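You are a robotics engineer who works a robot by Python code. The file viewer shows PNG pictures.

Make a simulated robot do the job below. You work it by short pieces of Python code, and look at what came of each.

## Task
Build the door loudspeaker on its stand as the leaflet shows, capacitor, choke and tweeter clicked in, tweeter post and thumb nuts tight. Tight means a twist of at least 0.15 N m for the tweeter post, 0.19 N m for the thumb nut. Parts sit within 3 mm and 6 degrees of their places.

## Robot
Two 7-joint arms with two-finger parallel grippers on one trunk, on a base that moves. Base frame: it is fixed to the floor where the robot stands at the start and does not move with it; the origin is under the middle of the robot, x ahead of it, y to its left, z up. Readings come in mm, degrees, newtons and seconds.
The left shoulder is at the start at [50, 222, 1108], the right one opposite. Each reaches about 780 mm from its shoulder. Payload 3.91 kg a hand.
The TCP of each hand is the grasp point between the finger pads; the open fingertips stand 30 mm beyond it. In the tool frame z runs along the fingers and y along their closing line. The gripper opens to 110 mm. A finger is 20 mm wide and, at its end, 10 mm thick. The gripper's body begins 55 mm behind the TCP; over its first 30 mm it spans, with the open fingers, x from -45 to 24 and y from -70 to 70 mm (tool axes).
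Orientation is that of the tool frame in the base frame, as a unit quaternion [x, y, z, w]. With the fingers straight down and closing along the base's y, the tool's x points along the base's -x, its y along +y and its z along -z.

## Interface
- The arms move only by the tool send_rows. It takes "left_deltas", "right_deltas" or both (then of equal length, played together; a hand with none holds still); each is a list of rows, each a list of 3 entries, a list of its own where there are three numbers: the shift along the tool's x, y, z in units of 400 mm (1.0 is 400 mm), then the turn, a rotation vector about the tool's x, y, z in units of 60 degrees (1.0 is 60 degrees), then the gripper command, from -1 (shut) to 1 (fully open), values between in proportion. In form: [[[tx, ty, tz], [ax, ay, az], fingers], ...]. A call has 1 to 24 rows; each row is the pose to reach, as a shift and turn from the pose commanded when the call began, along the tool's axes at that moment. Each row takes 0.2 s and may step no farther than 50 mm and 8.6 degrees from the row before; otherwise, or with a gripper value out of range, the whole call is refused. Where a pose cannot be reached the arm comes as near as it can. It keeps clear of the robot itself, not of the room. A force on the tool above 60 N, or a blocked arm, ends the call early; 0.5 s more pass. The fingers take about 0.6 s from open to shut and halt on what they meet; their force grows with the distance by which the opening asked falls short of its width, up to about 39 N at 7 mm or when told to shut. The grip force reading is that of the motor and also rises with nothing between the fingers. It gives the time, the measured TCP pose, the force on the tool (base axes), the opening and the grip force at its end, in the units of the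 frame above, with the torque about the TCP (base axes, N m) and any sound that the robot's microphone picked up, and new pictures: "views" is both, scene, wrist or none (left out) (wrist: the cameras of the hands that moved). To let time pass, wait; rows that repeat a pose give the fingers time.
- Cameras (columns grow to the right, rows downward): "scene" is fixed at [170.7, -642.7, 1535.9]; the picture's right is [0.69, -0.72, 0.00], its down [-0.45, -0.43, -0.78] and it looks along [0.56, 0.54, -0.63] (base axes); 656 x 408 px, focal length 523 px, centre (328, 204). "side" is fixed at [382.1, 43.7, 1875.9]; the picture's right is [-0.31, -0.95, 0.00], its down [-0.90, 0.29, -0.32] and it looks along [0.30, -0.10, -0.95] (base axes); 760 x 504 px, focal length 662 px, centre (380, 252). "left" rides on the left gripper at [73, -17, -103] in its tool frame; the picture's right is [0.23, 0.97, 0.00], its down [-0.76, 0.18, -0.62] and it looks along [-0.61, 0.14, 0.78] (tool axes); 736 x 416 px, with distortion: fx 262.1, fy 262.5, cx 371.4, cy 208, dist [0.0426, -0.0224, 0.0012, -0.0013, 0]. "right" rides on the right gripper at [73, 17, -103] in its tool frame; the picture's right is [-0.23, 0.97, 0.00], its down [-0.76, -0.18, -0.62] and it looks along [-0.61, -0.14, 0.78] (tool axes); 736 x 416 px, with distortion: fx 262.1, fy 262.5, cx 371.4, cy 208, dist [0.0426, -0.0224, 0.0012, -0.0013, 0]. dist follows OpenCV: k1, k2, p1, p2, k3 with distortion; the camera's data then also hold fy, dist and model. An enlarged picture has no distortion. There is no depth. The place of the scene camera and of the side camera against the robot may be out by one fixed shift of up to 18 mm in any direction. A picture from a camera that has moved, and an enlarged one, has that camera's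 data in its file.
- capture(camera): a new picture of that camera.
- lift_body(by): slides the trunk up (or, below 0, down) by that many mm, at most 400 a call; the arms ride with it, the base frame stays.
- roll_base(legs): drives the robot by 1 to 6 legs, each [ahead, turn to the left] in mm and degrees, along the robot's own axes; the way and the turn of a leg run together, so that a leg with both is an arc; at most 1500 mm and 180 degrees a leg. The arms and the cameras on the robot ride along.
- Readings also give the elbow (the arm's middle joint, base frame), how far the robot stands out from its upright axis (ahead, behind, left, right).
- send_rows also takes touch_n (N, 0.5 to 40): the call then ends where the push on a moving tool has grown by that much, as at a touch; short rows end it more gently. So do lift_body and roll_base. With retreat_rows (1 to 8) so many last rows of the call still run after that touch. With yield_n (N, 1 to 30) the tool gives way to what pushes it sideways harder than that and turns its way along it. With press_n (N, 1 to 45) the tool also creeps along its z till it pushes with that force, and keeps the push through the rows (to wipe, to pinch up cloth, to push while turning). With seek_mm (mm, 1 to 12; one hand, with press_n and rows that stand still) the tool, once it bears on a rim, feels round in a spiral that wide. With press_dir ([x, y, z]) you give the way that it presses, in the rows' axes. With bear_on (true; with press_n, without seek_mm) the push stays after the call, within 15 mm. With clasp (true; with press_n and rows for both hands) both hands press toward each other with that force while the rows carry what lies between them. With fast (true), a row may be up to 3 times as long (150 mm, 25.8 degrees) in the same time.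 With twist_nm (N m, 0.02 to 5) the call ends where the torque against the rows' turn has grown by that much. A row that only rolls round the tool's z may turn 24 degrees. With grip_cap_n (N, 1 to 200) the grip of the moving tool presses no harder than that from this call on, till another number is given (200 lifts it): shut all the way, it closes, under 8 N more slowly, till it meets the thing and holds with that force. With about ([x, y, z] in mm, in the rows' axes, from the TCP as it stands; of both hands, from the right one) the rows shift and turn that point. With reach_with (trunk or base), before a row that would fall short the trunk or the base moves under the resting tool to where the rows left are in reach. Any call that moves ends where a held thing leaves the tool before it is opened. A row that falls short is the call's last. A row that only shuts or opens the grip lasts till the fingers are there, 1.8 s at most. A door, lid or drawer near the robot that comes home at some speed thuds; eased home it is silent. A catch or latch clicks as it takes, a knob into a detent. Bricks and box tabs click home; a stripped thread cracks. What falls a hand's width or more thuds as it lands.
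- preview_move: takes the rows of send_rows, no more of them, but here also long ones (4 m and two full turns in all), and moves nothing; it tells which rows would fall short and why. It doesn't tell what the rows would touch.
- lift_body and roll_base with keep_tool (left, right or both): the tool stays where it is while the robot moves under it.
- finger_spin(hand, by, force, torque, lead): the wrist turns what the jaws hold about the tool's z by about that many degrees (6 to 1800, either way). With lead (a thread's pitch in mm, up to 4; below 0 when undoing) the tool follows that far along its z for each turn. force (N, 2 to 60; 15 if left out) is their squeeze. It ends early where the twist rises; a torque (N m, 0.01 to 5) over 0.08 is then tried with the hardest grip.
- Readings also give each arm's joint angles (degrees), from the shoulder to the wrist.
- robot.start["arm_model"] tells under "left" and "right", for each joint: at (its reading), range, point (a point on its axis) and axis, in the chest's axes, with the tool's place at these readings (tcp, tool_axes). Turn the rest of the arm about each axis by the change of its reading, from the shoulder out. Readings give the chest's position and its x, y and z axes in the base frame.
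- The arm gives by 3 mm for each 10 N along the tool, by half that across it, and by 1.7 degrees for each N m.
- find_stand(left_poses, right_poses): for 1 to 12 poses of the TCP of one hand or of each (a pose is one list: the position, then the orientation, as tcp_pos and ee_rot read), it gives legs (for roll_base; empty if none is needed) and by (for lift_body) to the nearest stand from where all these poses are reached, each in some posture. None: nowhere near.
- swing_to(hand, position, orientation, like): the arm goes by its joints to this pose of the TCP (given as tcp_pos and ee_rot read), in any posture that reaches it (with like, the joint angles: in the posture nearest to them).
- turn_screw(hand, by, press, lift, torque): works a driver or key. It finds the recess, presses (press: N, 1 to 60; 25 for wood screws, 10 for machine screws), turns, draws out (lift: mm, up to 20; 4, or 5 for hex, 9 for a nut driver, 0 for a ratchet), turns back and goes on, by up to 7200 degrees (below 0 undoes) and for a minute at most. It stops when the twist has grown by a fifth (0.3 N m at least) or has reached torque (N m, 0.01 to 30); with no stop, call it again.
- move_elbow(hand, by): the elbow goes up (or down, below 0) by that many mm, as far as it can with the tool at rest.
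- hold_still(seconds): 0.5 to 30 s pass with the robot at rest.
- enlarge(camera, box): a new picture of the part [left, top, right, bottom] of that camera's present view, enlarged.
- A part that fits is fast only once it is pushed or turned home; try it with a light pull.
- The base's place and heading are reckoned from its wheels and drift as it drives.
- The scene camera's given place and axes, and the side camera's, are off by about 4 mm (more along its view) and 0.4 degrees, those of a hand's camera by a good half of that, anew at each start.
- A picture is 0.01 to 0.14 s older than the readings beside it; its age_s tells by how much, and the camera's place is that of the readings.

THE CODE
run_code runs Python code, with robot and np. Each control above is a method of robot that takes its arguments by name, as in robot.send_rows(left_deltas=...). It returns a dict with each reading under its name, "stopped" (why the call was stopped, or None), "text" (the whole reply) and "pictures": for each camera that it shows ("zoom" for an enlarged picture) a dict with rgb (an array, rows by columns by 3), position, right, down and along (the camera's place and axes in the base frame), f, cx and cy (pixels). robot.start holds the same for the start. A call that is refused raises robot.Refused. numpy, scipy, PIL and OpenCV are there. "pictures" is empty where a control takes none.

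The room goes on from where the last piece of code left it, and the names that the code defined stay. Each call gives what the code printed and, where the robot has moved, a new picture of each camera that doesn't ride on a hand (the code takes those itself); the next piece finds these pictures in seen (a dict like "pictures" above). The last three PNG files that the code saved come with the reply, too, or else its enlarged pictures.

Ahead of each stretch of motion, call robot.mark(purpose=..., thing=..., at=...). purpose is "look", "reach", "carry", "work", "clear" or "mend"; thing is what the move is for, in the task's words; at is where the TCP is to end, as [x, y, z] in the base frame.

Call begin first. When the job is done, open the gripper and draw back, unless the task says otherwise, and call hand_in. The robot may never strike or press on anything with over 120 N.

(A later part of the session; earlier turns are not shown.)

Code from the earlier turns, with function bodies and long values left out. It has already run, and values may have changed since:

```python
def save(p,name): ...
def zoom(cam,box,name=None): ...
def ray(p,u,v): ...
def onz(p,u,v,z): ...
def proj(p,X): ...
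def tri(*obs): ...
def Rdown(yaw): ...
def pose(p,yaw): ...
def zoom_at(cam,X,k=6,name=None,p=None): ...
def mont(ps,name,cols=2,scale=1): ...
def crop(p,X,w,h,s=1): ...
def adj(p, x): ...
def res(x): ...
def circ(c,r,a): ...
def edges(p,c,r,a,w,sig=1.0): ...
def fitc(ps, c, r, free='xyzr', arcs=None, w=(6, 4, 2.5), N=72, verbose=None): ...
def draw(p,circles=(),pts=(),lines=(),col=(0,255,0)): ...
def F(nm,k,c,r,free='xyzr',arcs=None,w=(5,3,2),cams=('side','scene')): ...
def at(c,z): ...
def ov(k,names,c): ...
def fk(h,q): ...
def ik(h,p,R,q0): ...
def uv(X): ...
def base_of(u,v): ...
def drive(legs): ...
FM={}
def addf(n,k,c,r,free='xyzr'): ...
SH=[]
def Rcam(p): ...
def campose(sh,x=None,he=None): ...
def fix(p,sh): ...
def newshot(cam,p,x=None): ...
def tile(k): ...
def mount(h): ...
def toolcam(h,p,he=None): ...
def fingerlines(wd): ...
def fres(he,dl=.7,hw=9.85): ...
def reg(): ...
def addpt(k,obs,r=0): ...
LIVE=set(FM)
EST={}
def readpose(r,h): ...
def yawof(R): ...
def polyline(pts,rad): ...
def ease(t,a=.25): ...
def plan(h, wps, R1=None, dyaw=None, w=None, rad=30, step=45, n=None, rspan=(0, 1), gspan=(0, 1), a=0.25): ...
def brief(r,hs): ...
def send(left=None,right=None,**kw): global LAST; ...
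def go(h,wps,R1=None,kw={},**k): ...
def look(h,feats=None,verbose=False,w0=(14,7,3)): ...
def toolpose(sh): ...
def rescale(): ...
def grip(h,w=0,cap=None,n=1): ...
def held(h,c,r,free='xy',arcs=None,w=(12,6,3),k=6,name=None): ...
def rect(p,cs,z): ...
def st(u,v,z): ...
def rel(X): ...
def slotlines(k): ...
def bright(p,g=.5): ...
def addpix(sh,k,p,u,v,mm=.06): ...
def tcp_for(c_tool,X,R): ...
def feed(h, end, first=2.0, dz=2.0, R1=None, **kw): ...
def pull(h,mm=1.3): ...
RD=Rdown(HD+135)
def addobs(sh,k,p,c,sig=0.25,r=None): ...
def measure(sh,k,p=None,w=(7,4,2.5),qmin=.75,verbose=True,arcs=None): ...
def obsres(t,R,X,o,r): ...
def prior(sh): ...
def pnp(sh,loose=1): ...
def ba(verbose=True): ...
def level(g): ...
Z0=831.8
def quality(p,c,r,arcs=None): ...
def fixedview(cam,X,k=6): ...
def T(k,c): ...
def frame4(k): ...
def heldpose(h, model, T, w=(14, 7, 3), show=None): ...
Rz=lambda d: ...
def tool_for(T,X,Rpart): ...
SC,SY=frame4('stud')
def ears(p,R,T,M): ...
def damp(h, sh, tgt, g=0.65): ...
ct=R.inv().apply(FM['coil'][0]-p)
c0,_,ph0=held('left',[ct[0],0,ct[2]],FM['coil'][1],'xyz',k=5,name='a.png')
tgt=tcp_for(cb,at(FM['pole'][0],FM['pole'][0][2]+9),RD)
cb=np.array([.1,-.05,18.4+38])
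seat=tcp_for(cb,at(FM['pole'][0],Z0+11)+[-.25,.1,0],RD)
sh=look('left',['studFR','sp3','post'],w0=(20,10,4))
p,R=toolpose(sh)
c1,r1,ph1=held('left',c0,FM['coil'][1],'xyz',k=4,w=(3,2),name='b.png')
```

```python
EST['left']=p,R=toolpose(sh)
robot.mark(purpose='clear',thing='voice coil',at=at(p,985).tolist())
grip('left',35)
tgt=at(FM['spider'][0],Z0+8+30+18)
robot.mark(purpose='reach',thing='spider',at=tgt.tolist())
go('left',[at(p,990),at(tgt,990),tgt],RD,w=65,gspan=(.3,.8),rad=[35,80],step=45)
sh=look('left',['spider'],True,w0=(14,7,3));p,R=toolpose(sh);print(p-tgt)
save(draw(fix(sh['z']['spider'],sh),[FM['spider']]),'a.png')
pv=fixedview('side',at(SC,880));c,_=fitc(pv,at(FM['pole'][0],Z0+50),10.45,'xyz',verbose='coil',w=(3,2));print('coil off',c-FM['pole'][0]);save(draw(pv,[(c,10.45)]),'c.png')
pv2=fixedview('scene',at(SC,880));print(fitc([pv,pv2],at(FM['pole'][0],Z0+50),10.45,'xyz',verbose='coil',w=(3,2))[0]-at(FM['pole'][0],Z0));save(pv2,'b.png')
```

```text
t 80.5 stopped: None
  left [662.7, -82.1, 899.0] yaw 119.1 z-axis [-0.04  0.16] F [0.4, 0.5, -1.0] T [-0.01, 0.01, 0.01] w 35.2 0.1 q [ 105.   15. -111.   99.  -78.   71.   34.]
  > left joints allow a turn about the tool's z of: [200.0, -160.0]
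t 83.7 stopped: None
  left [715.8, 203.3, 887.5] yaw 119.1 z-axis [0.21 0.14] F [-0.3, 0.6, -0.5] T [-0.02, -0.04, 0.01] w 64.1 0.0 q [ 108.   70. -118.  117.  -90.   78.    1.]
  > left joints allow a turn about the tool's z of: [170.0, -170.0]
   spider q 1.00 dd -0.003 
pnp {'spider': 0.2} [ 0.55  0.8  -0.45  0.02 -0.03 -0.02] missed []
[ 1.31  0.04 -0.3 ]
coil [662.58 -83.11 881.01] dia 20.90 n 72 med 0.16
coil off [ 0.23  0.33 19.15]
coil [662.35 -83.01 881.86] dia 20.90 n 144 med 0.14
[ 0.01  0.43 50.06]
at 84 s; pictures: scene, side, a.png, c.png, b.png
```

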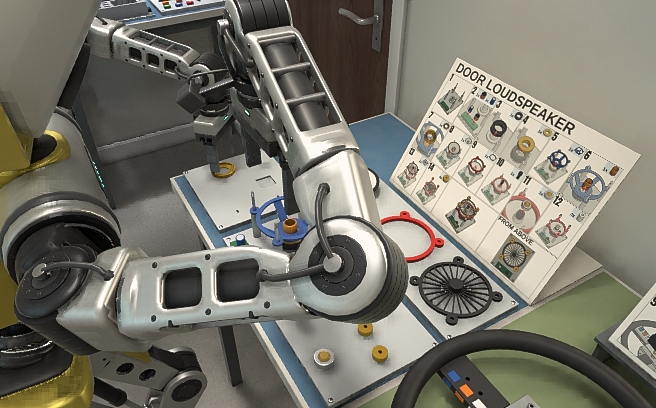

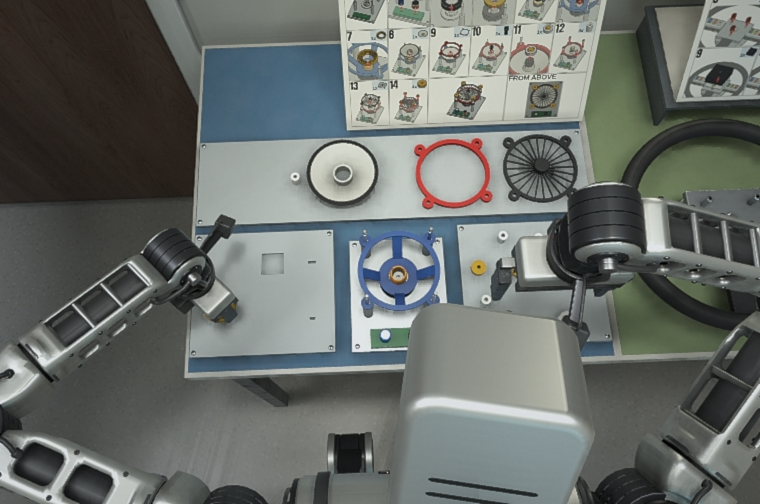

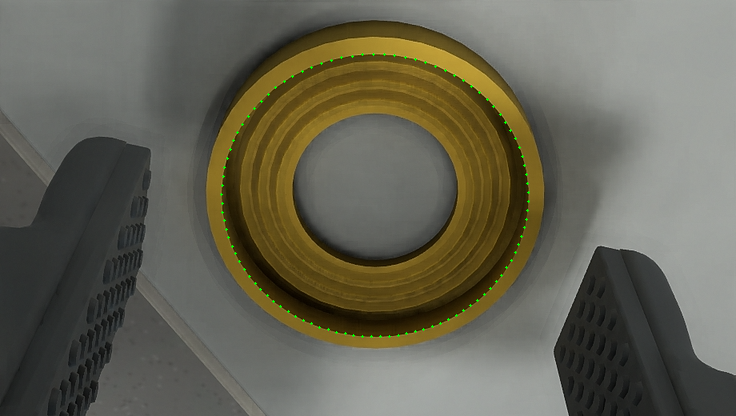

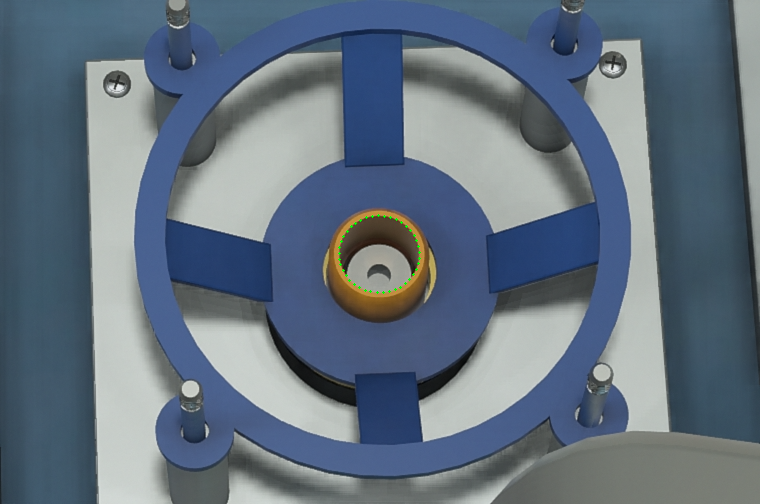

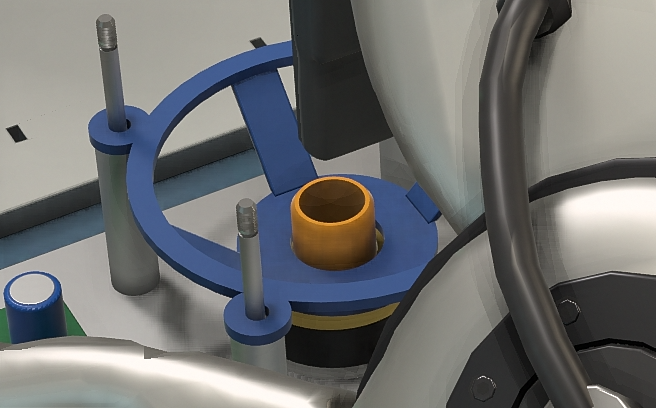

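```python
FM['coilP']=[np.array([662.35,-83.01,881.86]),10.45]
damp('left',sh,tgt)
tgt=at(FM['spider'][0],Z0+1.8+30)
robot.mark(purpose='reach',thing='spider',at=tgt.tolist())
go('left',[tgt],RD,step=11)
sh=look('left',['spider'],w0=(14,7,3));p,R=EST['left']=toolpose(sh);ct=R.inv().apply(FM['spider'][0]-p);print('spider in tool',ct)
assert abs(ct[0])<2.5 and abs(ct[1])<2.5 and 22<ct[2]<25.5
grip('left',0,cap=14)
c0,_,ph0=held('left',[ct[0],0,ct[2]],FM['spider'][1],'xyz',k=3,w=(4,2.5),name='a.png')
hh,hr=fitc(ph0,c0+[0,0,5.5],13.9,'zr',w=(5,2.5),verbose='hole')
LIVE.discard('spider')
cb=c0+[0,0,8]
tgt=tcp_for(cb,FM['coilP'][0]+[0,0,7],RD)
robot.mark(purpose='carry',thing='spider',at=tgt.tolist())
go('left',[at(p,992),at(tgt,992),tgt],RD,rad=[90,36],step=44)
sh=look('left',['studFR','studFL','studNR','sp3','post'],w0=(20,10,4));p,R=toolpose(sh)
c1,r1,ph1=held('left',c0,FM['spider'][1],'xyz',k=3,w=(4,2.5),name='b.png')
cb=c1+[0,0,8];print(p+R.apply(cb)-FM['coilP'][0],np.sqrt(np.diag(sh['cov'])))
```

```text
t 84.8 stopped: None
  left [714.8, 202.5, 863.2] yaw 118.9 z-axis [-0.27 -0.24] F [0.6, -0.3, 0.5] T [-0.01, 0.02, 0.04] w 64.1 0.1 q [ 108.   68. -122.  116.  -91.   73.    1.]
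  > left joints allow a turn about the tool's z of: [170.0, -170.0]
pnp {'spider': 0.3} [-1.05  0.41 -0.66  0.    0.03  0.01] missed []
spider in tool [-0.5  -1.06 23.78]
t 86.1 stopped: None
  left [715.7, 202.7, 863.8] yaw 118.9 z-axis [-0.27 -0.24] F [0.6, -0.4, -0.3] T [-0.02, 0.03, 0.01] w 52.6 11.9 q [ 108.   68. -122.  116.  -91.   73.    1.]
  > left joints allow a turn about the tool's z of: [170.0, -170.0]
held [-0.24 -0.09 24.49] dia 49.88 n 71 med 0.18
hole [-0.24 -0.09 30.04] dia 27.74 n 72 med 0.24
t 89.3 stopped: None
  left [663.5, -82.9, 921.6] yaw 119.3 z-axis [0.21 0.14] F [0.1, 0.7, -0.1] T [0.0, -0.02, 0.0] w 52.6 11.2 q [ 107.   16. -110.   99.  -76.   73.   34.]
  > left joints allow a turn about the tool's z of: [200.0, -160.0]
pnp {'studFR': 0.6, 'studFL': 0.5, 'studNR': 0.4, 'sp3': 0.3, 'post': 0.2} [-0.19  0.74  0.51  0.01 -0.04  0.06] missed []
held [-0.25 -0.08 24.54] dia 49.88 n 72 med 0.25
[1.25 0.11 6.44] [0.09 0.08 0.08 0.04 0.04 0.02]
at 89 s; pictures: scene, side, a.png, b.png
```

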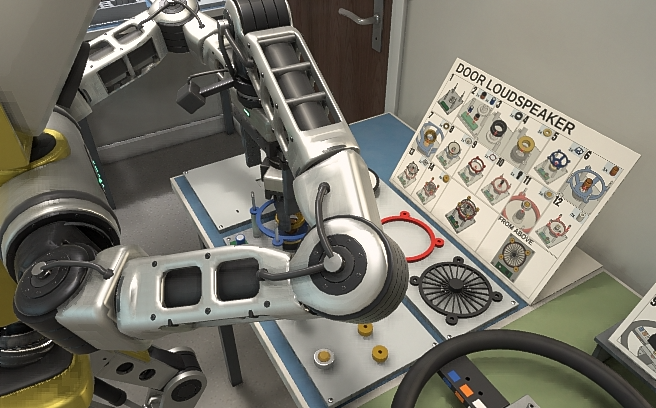

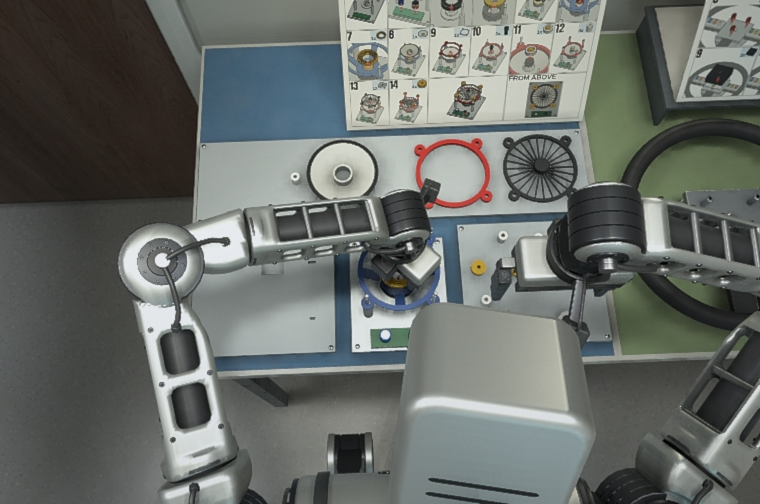

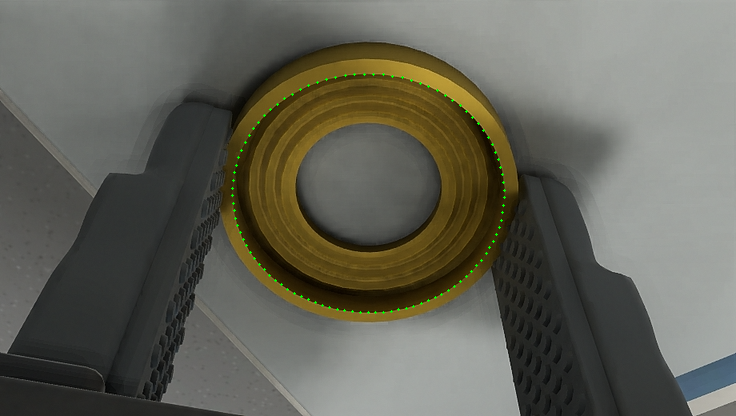

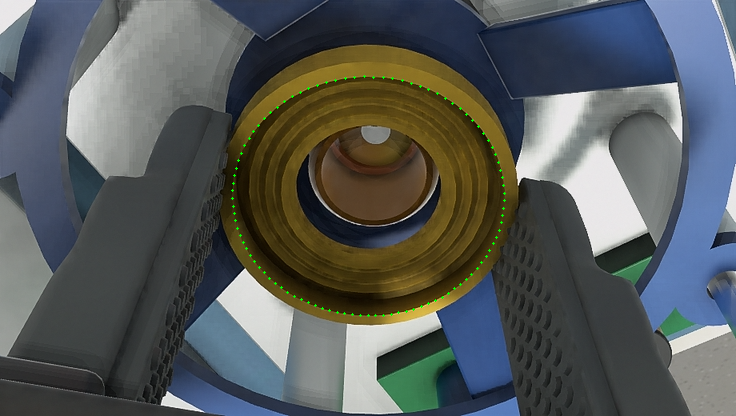

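```python
damp('left',sh,tgt,.8)
seat=tcp_for(cb,at(FM['coilP'][0],Z0+33.5)-[0,.15,0],RD)
robot.mark(purpose='carry',thing='spider',at=seat.tolist())
feed('left',seat-[0,0,1.5],first=2,dz=3,R1=RD,touch_n=3.5)
sh=look('left',['studFR','sp3','post','coilP'],w0=(20,10,4));p,R=toolpose(sh)
c1,r1,ph1=held('left',c0,FM['spider'][1],'xyz',k=3,w=(4,2.5),name='b.png')
print(p+R.apply(c1+[0,0,8])-at(FM['pole'][0],Z0+33.5))
```

```text
t 91.9 stopped: stopped in row 9 (left hand): the force on the tool changed by as much as was asked; the commanded pose now lies on the row's line, as far along as the tool got
  left [661.5, -82.9, 899.0] yaw 119.3 z-axis [0.16 0.04] F [0.4, -0.8, 0.8] T [-0.04, 0.03, 0.0] w 52.6 12.0 q [ 104.   15. -112.   99.  -78.   71.   35.]
  > left joints allow a turn about the tool's z of: [200.0, -160.0]
  > stopped in row 9 (left hand): the force on the tool changed by as much as was asked; the commanded pose now lies on the row's line, as far along as the tool got
pnp {'sp3': 0.5} [ 0.08  1.47  0.19  0.05  0.   -0.04] missed ['studFR', 'post', 'coilP']
held [-0.25 -0.04 24.58] dia 49.88 n 71 med 0.23
[-0.61  0.58  0.31]
at 92 s; pictures: scene, side, b.png
```

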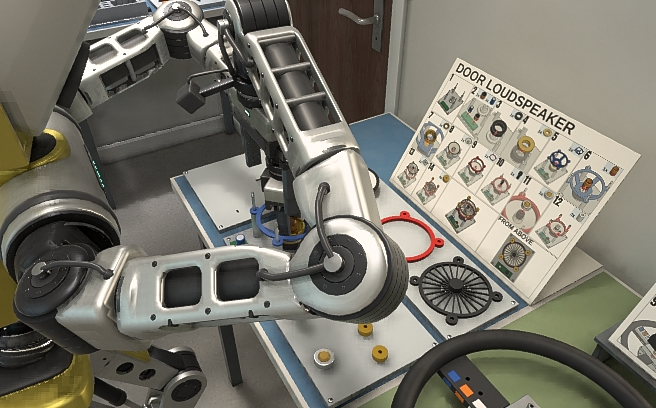

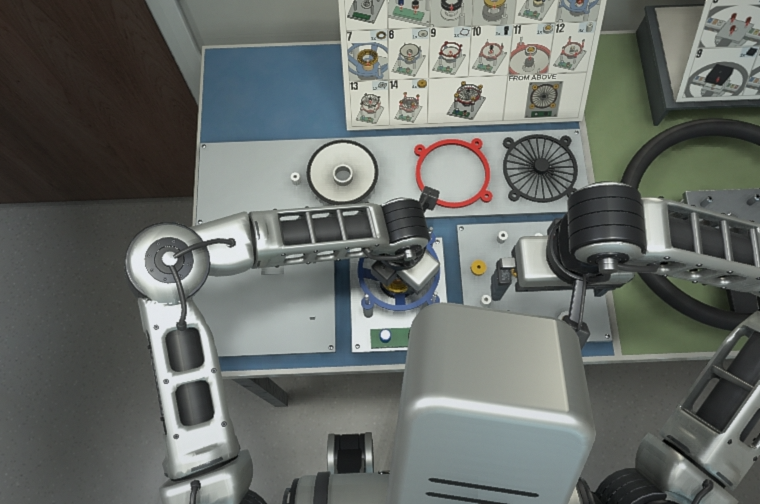

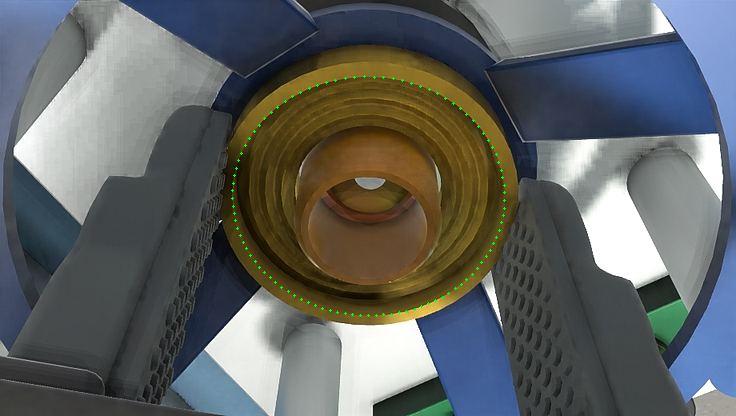

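```python
EST['left']=p,R=toolpose(sh)
robot.mark(purpose='clear',thing='spider',at=at(p,985).tolist())
grip('left',62)
tgt=at(FM['cone'][0],Z0+25+30+12)
robot.mark(purpose='reach',thing='cone',at=tgt.tolist())
rows=plan('left',[at(p,992),at(tgt,992),tgt],RD,w=40,gspan=(.35,.8),rad=[32,70],step=45)
pv=robot.preview_move(left_deltas=rows)['text'];print(pv);assert 'short' not in pv
send(left=rows)
sh=look('left',['cone','sp4','studFL','rNL','rFL'],True,w0=(14,7,3));p,R=toolpose(sh);print(p-tgt)
save(sh['full'],'a.png')
pv=fixedview('side',at(SC,880));pv2=fixedview('scene',at(SC,880))
c=fitc([pv,pv2],at(FM['pole'][0],Z0+50),10.45,'xyz',verbose='coil',w=(3,2))[0];print(c-at(FM['pole'][0],Z0));FM['coilP'][0]=c
print(fitc([pv,pv2],at(FM['pole'][0],Z0+41.5),24.94,'xyz',verbose='spider',w=(4,2))[0]-at(FM['pole'][0],Z0));mont([pv,pv2],'b.png')
```

```text
t 92.4 stopped: None
  left [661.5, -82.9, 899.0] yaw 119.3 z-axis [0.16 0.04] F [-0.4, -0.2, 0.1] T [0.02, -0.04, 0.0] w 61.8 0.0 q [ 104.   15. -112.   99.  -78.   71.   35.]
  > left joints allow a turn about the tool's z of: [200.0, -160.0]
every row is in reach
t 95.2 stopped: None
  left [868.4, -54.5, 896.4] yaw 118.9 z-axis [-0.14  0.22] F [-0.4, -0.3, 0.7] T [0.03, -0.04, 0.0] w 39.8 0.0 q [  94.    8. -107.   42.  -75.   82.  -12.]
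  > left joints allow a turn about the tool's z of: [160.0, -190.0]
   cone q 1.00 dd 0.004 
   sp4 q 0.43 dd -0.003 rejected
   studFL none rejected
   rNL q 1.00 dd 0.005 
pnp {'cone': 0.2, 'rNL': 0.1} [ 0.86  0.94  0.77  0.02  0.   -0.06] missed ['sp4', 'studFL', 'rFL']
[ 0.14 -0.82 -1.21]
coil [662.22 -82.91 881.87] dia 20.90 n 144 med 0.15
[-0.12  0.53 50.07]
spider [662.21 -82.78 873.7 ] dia 49.88 n 143 med 0.20
[-0.14  0.66 41.9 ]
at 95 s; pictures: scene, side, a.png, b.png
```

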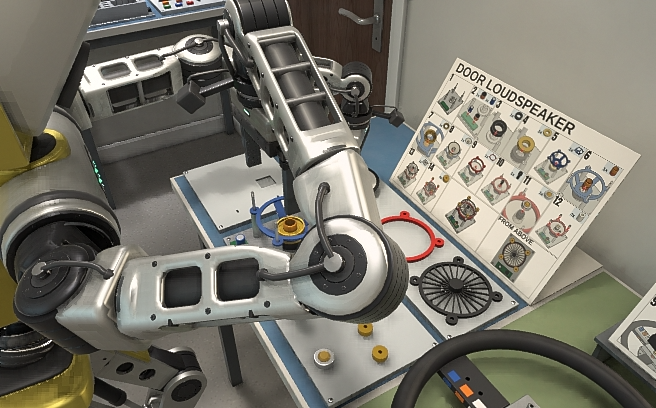

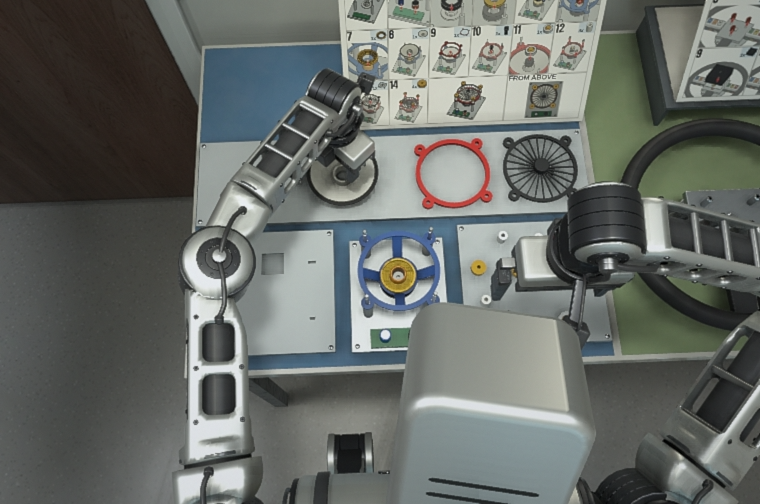

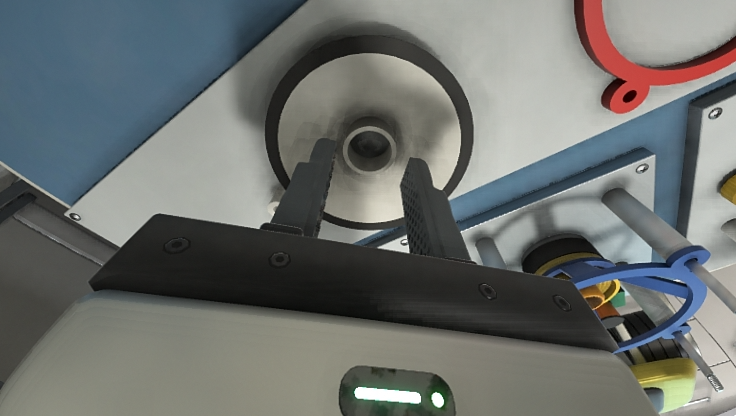

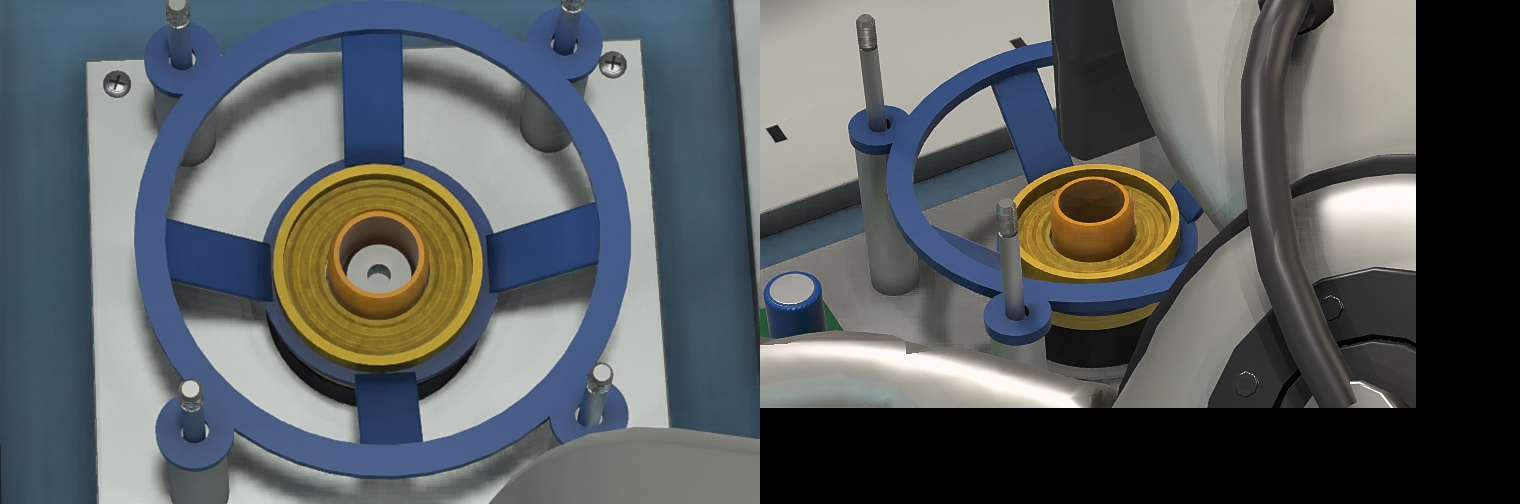

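```python
save(bright(sh['z']['cone'],.7),'b.png')
damp('left',sh,tgt)
tgt=at(FM['cone'][0],Z0+12.3+30)
robot.mark(purpose='reach',thing='cone',at=tgt.tolist())
feed('left',tgt,first=4,dz=4,R1=RD,touch_n=3)
sh=look('left',['cone','rNL'],w0=(14,7,3));p,R=EST['left']=toolpose(sh);ct=R.inv().apply(FM['cone'][0]-p);print('collar in tool',ct,FM['cone'])
save(sh['full'],'a.png')
```

```text
t 96.9 stopped: None
  left [868.3, -53.7, 873.7] yaw 118.8 z-axis [ 0.08 -0.31] F [0.7, -0.4, 0.4] T [-0.01, -0.01, -0.04] w 39.8 0.1 q [  91.    8. -108.   43.  -76.   79.  -12.]
  > left joints allow a turn about the tool's z of: [160.0, -190.0]
pnp {'cone': 0.3, 'rNL': 0.3} [-0.07  1.15  0.24  0.05 -0.01  0.04] missed []
collar in tool [-0.48 -0.46 23.51] [array([868.24, -53.85, 850.97]), 13.83236825161605]
at 97 s; pictures: scene, side, b.png, a.png
```

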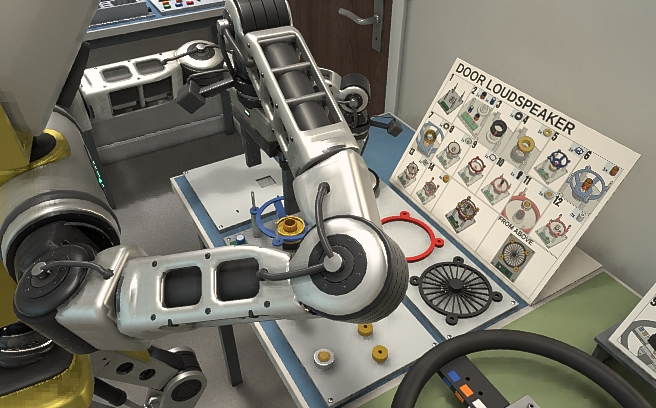

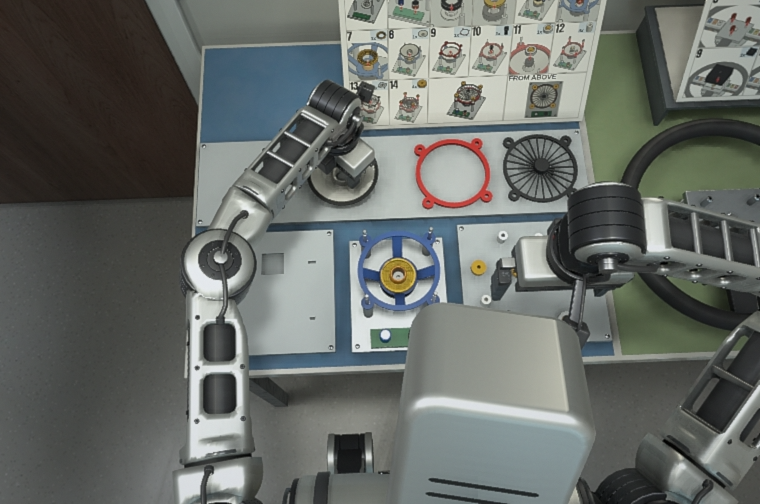

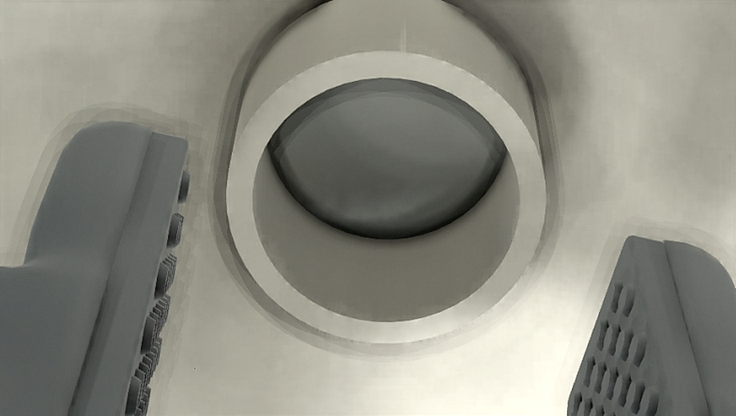

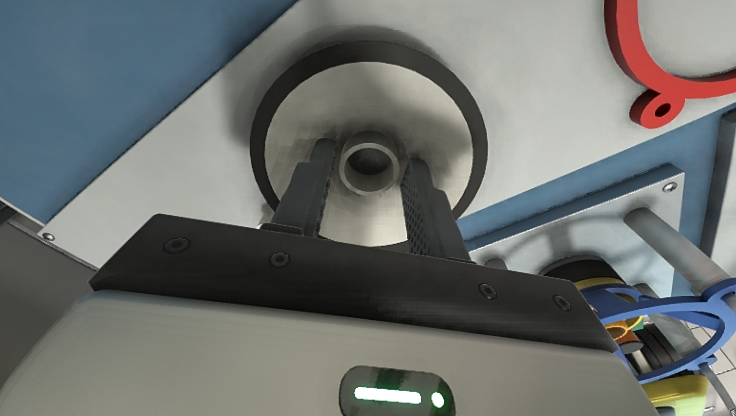

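```python
grip('left',0,cap=16)
c0,_,ph0=held('left',[ct[0],0,ct[2]],FM['cone'][1],'xyz',k=5,w=(6,3,2))
rim0,rr0,ph0r=held('left',c0-[0,0,5.7],53.8,'xyzr',k=1.5,arcs=[(-110,110)],w=(6,3,2),name='a.png')
LIVE.discard('cone')
cb=c0+[0,0,19.1]
tgt=tcp_for(cb,at(FM['coilP'][0],922),RD);print(tgt)
robot.mark(purpose='carry',thing='cone',at=tgt.tolist())
go('left',[at(p,1002),at(tgt,1002),tgt],RD,rad=[80,28],step=38)
sh=look('left',['studFR','sp3','post','sp4','nut1'],True,w0=(20,10,4));p,R=toolpose(sh)
c1,r1,ph1=held('left',c0,FM['cone'][1],'xyz',k=5,w=(6,3,2))
rim1,_,_=held('left',rim0,rr0,'xyz',k=1.5,arcs=[(-110,110)],w=(6,3,2),name='b.png')
cb=c1+[0,0,19.1];print(p+R.apply(cb)-FM['coilP'][0],np.sqrt(np.diag(sh['cov'])));save(sh['full'],'c.png')
```

```text
t 97.6 stopped: None
  left [868.2, -53.8, 873.6] yaw 118.8 z-axis [ 0.08 -0.31] F [0.0, -0.9, 0.3] T [0.01, 0.0, 0.03] w 31.6 14.4 q [  91.    8. -108.   43.  -76.   79.  -12.]
  > left joints allow a turn about the tool's z of: [160.0, -190.0]
held [-0.29 -0.11 23.05] dia 27.66 n 71 med 0.23
held [-15.36   3.01  42.93] dia 129.80 n 44 med 0.22
[662.27 -83.21 964.15]
t 100.5 stopped: None
  left [663.0, -82.2, 964.2] yaw 119.5 z-axis [0. 0.] F [0.3, 0.4, 0.4] T [0.03, 0.02, 0.0] w 31.6 14.8 q [ 110.   17. -106.   98.  -72.   78.   32.]
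  > left joints allow a turn about the tool's z of: [200.0, -170.0]
   studFR q 1.00 dd -0.001 
   sp3 q 1.00 dd 0.001 
   post q 1.00 dd 0.001 
pnp {'studFR': 0.4, 'sp3': 0.2, 'post': 0.2} [-0.56  0.5   0.42  0.02  0.05  0.01] missed ['sp4', 'nut1']
held [-0.26 -0.12 23.06] dia 27.66 n 71 med 0.23
held [-15.32   3.01  42.92] dia 129.80 n 44 med 0.24
[ 0.81  0.18 40.66] [0.16 0.17 0.44 0.07 0.08 0.04]
at 100 s; pictures: scene, side, a.png, b.png, c.png
```

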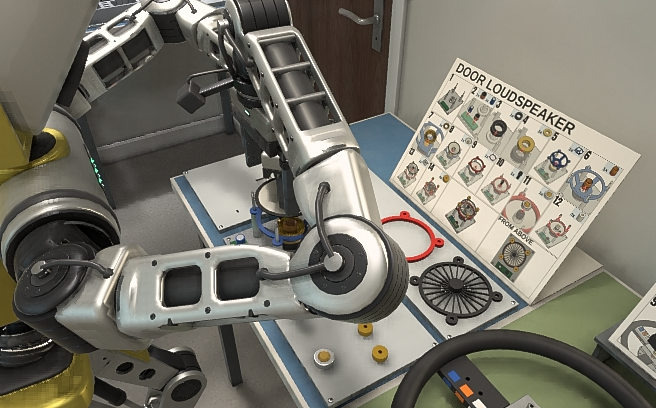

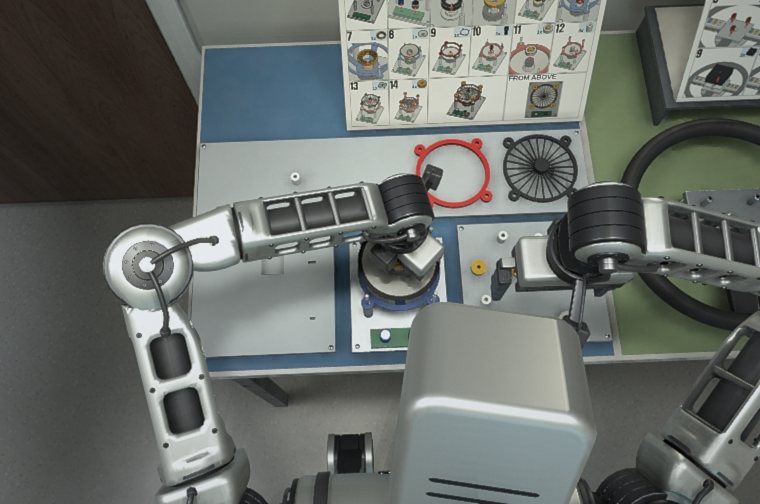

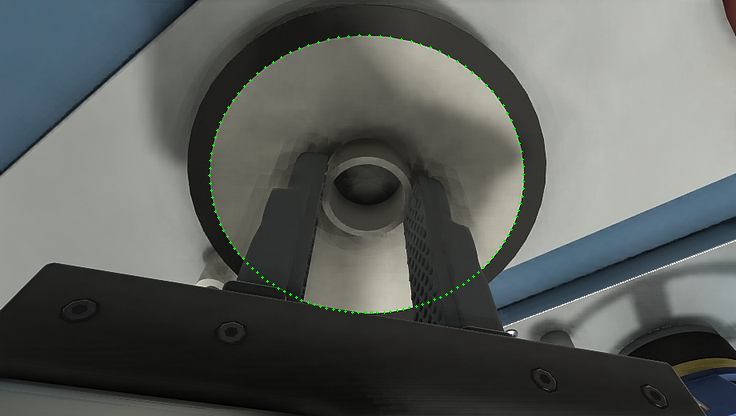

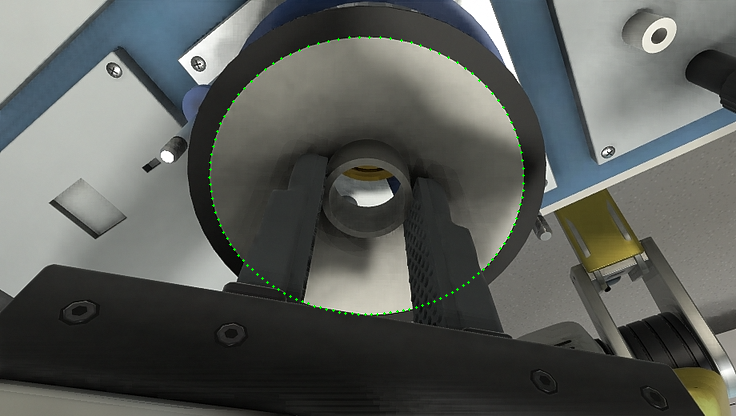

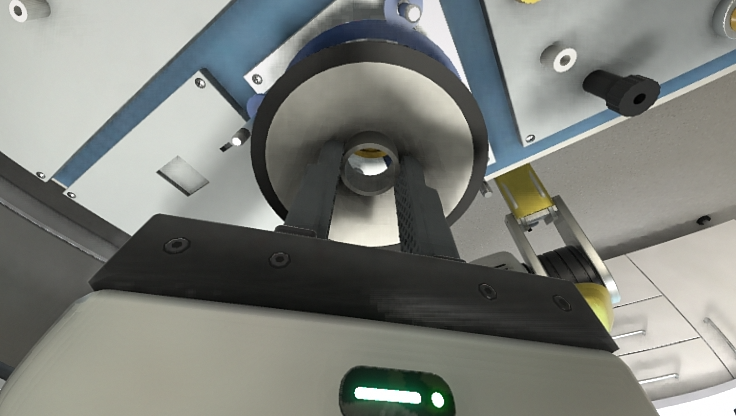

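```python
for k in('studFL','studNR'):measure(sh,k)
print(pnp(sh));p,R=toolpose(sh);print(p+R.apply(cb)-FM['coilP'][0])
damp('left',sh,tgt,.75)
seat=tcp_for(cb,at(FM['coilP'][0],Z0+43)-[0,.15,0],RD)
robot.mark(purpose='carry',thing='cone',at=seat.tolist())
feed('left',seat-[0,0,2.5],first=5,dz=4,R1=RD,touch_n=3)
sh=look('left',['studFR','studFL','studNR','sp3','post'],w0=(20,10,4));p,R=toolpose(sh)
c1,r1,ph1=held('left',c0,FM['cone'][1],'xyz',k=4,w=(6,3,2),name='b.png')
print(p+R.apply(c1+[0,0,19.1])-at(FM['pole'][0],Z0));save(sh['full'],'a.png');save(fixedview('scene',at(SC,885)),'c.png')
```

```text
studFL q 1.00 dd -0.008 
   studNR q 1.00 dd 0.002 
{'studFR': 0.7, 'sp3': 0.2, 'post': 0.0, 'studFL': 0.8, 'studNR': 0.5}
[ 0.85  0.19 40.86]
t 103.8 stopped: stopped in row 13 (left hand): the force on the tool changed by as much as was asked; the commanded pose now lies on the row's line, as far along as the tool got
  left [664.0, -83.5, 915.9] yaw 118.8 z-axis [0. 0.] F [-0.8, 0.5, 0.9] T [-0.03, -0.04, -0.05] w 31.6 14.6 q [ 105.   16. -109.   99.  -77.   74.   34.]
  > left joints allow a turn about the tool's z of: [200.0, -160.0]
  > stopped in row 13 (left hand): the force on the tool changed by as much as was asked; the commanded pose now lies on the row's line, as far along as the tool got
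pnp {'studFL': 0.3, 'studNR': 0.2, 'sp3': 0.2, 'post': 0.4} [-0.89 -0.13  0.14 -0.01  0.02 -0.07] missed ['studFR']
held [-0.36 -0.11 23.22] dia 27.66 n 70 med 0.23
[ 0.19 -0.07 43.23]
at 104 s; pictures: scene, side, b.png, a.png, c.png
```

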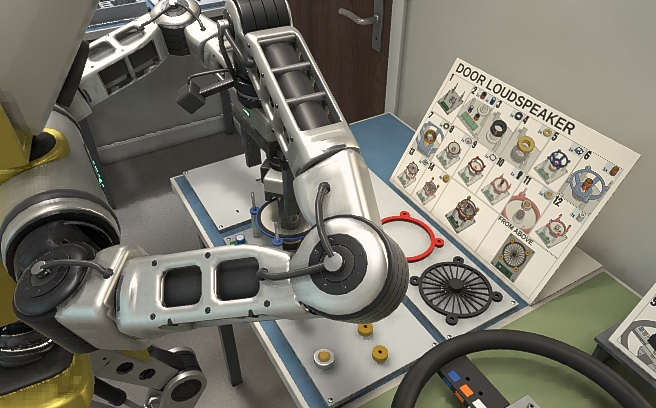

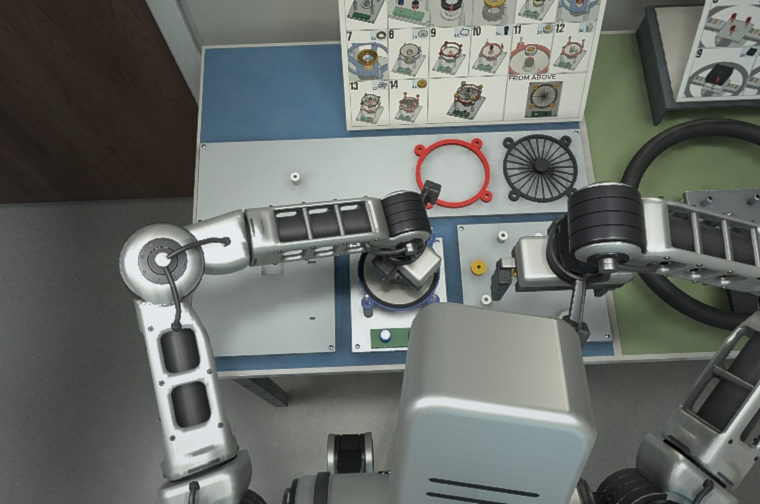

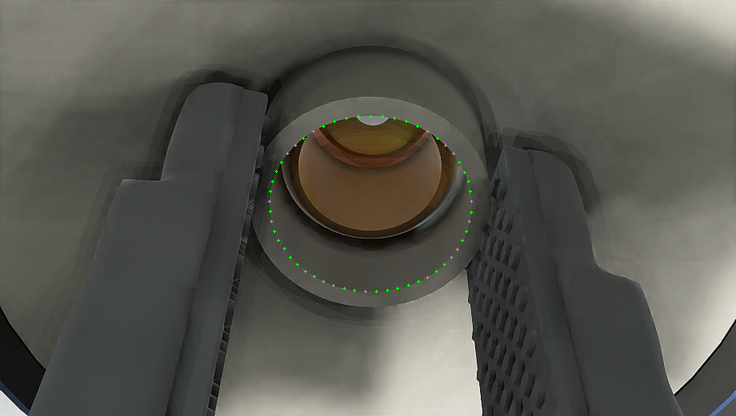

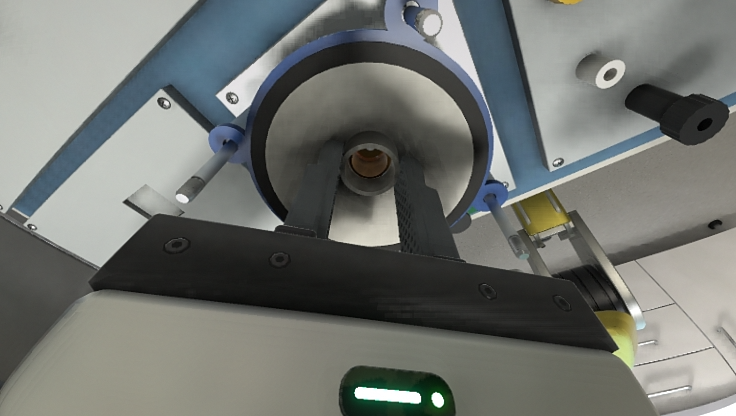

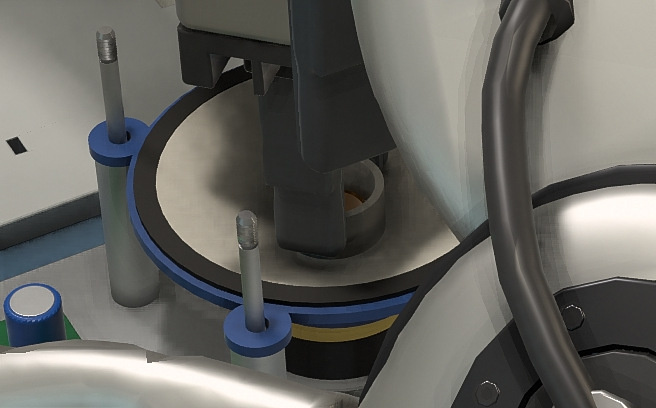

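```python
EST['left']=p,R=toolpose(sh)
robot.mark(purpose='clear',thing='cone',at=at(p,985).tolist())
grip('left',39)
rc,ryaw=frame4('r');er=np.array([np.cos(np.radians(ryaw)),np.sin(np.radians(ryaw)),0])
RR=Rdown(ryaw-90);tgtR=at(rc-60*er,Z0+8+30+20)
EST['right']=toolpose(SH[3])
tgtL=at(FM['sp4'][0],Z0+20+30+22)
aL=dict(w=26,gspan=(.4,.9),rad=[35,70]);wl=[at(p,992),at(tgtL,992),tgtL]
aR=dict(w=20,gspan=(.2,.8),rad=60);wr=[tgtR+[-25,0,70],tgtR]
n=max(len(plan('left',wl,RD,**aL)),len(plan('right',wr,RR,**aR)));print(n)
rl,rr=plan('left',wl,RD,n=n,**aL),plan('right',wr,RR,n=n,**aR)
pv=robot.preview_move(left_deltas=rl,right_deltas=rr)['text'];print(pv);assert 'short' not in pv
robot.mark(purpose='reach',thing='clamp ring',at=tgtR.tolist())
send(left=rl,right=rr)
shL=look('left',['sp4','studFL','studFR','studNL','studNR'],w0=(14,7,3))
sh=look('right',['rFL','rFR','rNL','rNR','gNL','gFL','gNR','sp1','sp2','nut1','nut2','nut3'],w0=(14,7,3));p,R=toolpose(sh);print(p-tgtR)
save(sh['full'],'a.png');save(shL['full'],'b.png')
pv=fixedview('side',at(SC,890));pv2=fixedview('scene',at(SC,890))
c=fitc([pv,pv2],at(FM['pole'][0],Z0+62.2),13.83,'xyz',verbose='collar',w=(3,2))[0];print(c-at(FM['pole'][0],Z0));mont([pv,pv2],'c.png')
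```

```text
t 104.6 stopped: None
  left [664.0, -83.5, 915.8] yaw 118.8 z-axis [0.16 0.04] F [0.4, 0.2, 0.6] T [-0.01, 0.01, 0.0] w 40.8 0.1 q [ 105.   16. -109.   99.  -77.   73.   34.]
  > left joints allow a turn about the tool's z of: [200.0, -160.0]
12
every row is in reach
t 107.6 stopped: None
  left [886.8, 25.1, 902.9] yaw 119.3 z-axis [-0.45  0.13] F [-0.2, 0.0, 0.0] T [0.0, -0.03, 0.03] w 25.6 0.1 q [  94.   20. -107.   51.  -76.   81.  -15.]
  right [756.6, -222.6, 888.7] yaw -101.3 z-axis [-0.35 -0.29] F [-0.1, 0.5, -0.6] T [-0.03, 0.0, -0.02] w 20.1 0.1 q [  91.   18. -100.   69.  -86.   82.  -44.]
  > left joints allow a turn about the tool's z of: [150.0, -190.0]
  > right joints allow a turn about the tool's z of: [220.0, -120.0]
pnp {'sp4': 0.7, 'studFL': 0.7, 'studNL': 0.5} [ 0.15  0.03 -0.28  0.06  0.04 -0.01] missed ['studFR', 'studNR']
pnp {'rFR': 1.6, 'rNL': 0.8, 'nut1': 0.9} [-1.11  0.4  -0.37 -0.02 -0.12  0.05] missed ['rFL', 'rNR', 'gNL', 'gFL', 'gNR', 'sp1', 'sp2', 'nut2', 'nut3']
[ 0.09  0.13 -0.17]
collar [662.36 -83.34 893.79] dia 27.66 n 135 med 0.24
[ 0.01  0.1  61.99]
at 108 s; pictures: scene, side, a.png, b.png, c.png
```

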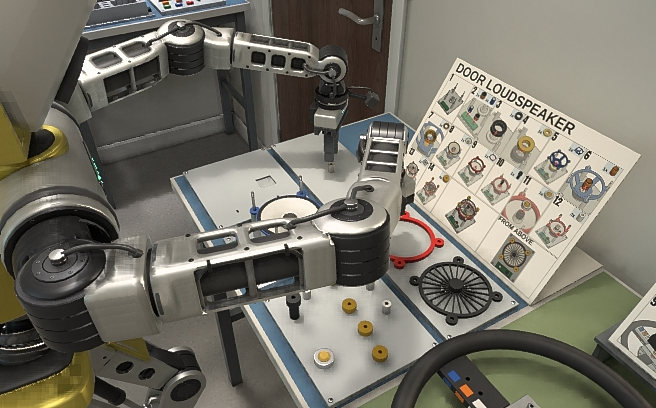

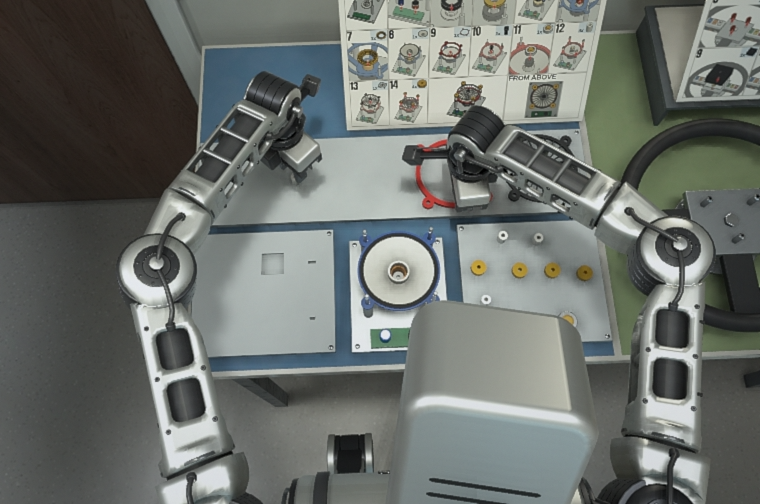

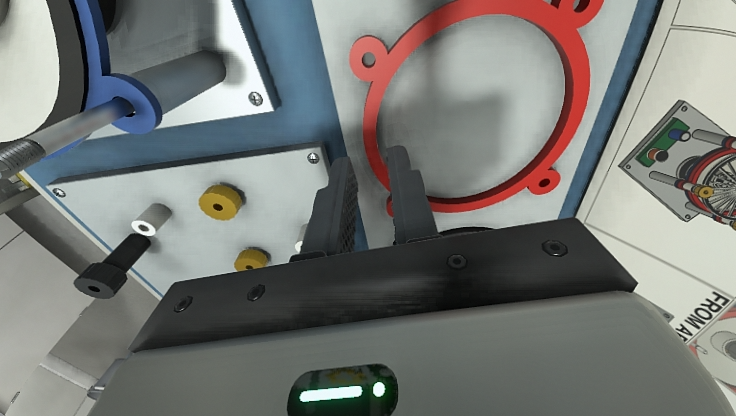

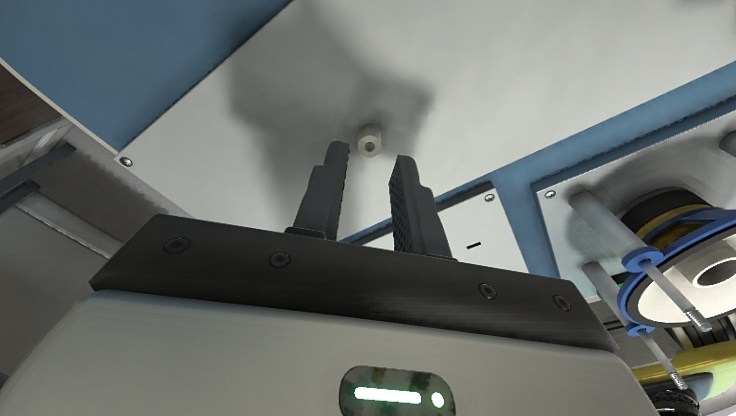

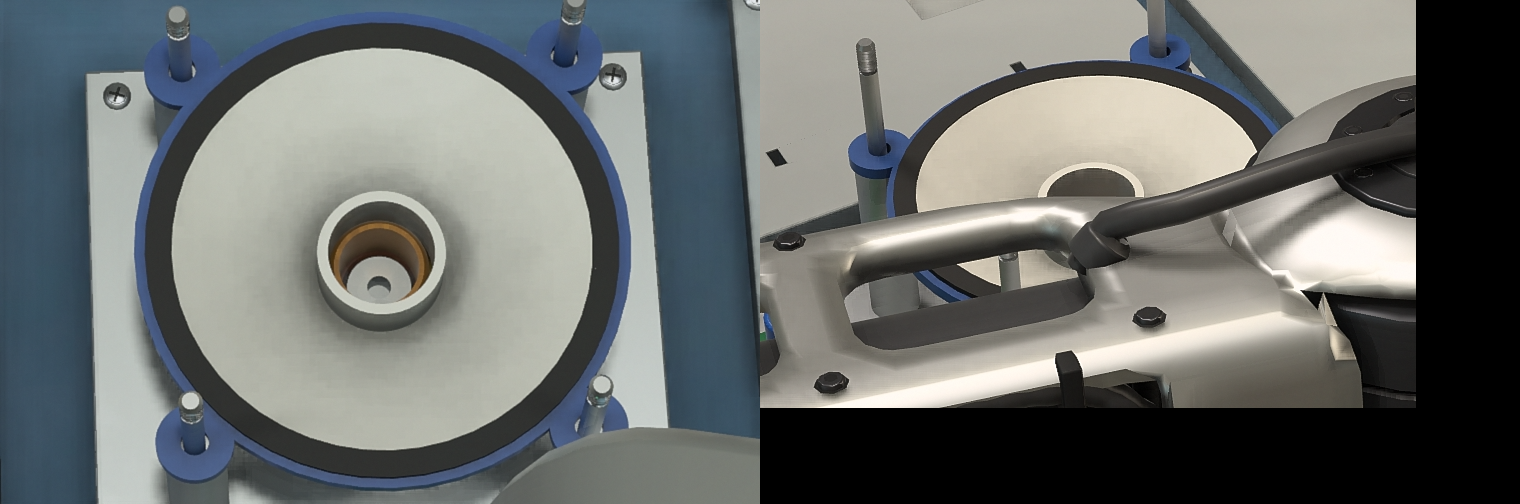

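```python
FM['collarP']=[c.copy(),13.83]
for k in('sp3','post','nut2'):measure(sh,k,w=(8,4,2.5))
for s_ in SH:s_['obs'].pop('coilP',None)
ba();rc,ryaw=frame4('r');print(rc,ryaw,frame4('stud'))
damp('right',sh,tgtR)
tgt=at(rc-60*er,Z0+1.6+30)
robot.mark(purpose='reach',thing='clamp ring',at=tgt.tolist())
go('right',[tgt],RR,step=11)
sh=look('right',['rFR','rNL','rNR','rFL','nut1','sp3','post'],w0=(14,7,3));p,R=EST['right']=toolpose(sh);ct=R.inv().apply(rc-p);print('ring in tool',ct)
save(sh['full'],'a.png')
```

```text
sp3 q 1.00 dd -0.001 
   post q 1.00 dd 0.001 
   nut2 q 0.73 dd 0.009 rejected
HE {'left': array([ 1.17,  0.6 ,  1.14,  0.07, -0.15, -0.12]), 'right': array([-0.51, -0.36, -0.9 ,  0.16,  0.1 ,  0.14])}
46 left [-0.49  0.25  0.6   0.04  0.03  0.01] n 5 med 0.2 {}
47 left [-0.8  -0.27  0.12 -0.02  0.03 -0.07] n 4 med 0.1 {}
48 left [ 0.22 -0.12 -0.25  0.04  0.04 -0.01] n 3 med 0.4 {}
49 right [-0.85  0.14 -0.37  0.01 -0.06  0.02] n 5 med 0.2 {}
[ 816.03 -234.91  839.9 ] -11.316204883422337 (array([662.39, -83.62, 940.76]), np.float64(-15.9165356857639))
t 108.8 stopped: None
  right [758.1, -223.6, 862.9] yaw -101.3 z-axis [0.1  0.23] F [-0.4, -0.2, 0.2] T [0.02, -0.01, 0.0] w 20.1 0.0 q [  88.   18. -100.   69.  -88.   79.  -44.]
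  > right joints allow a turn about the tool's z of: [220.0, -120.0]
pnp {'rFR': 0.2, 'rNL': 0.7, 'nut1': 0.4, 'sp3': 0.3, 'post': 0.4} [-0.58  0.78  1.14 -0.01 -0.04  0.08] missed ['rNR', 'rFL']
ring in tool [ 0.35 59.64 24.31]
at 109 s; pictures: scene, side, a.png
```

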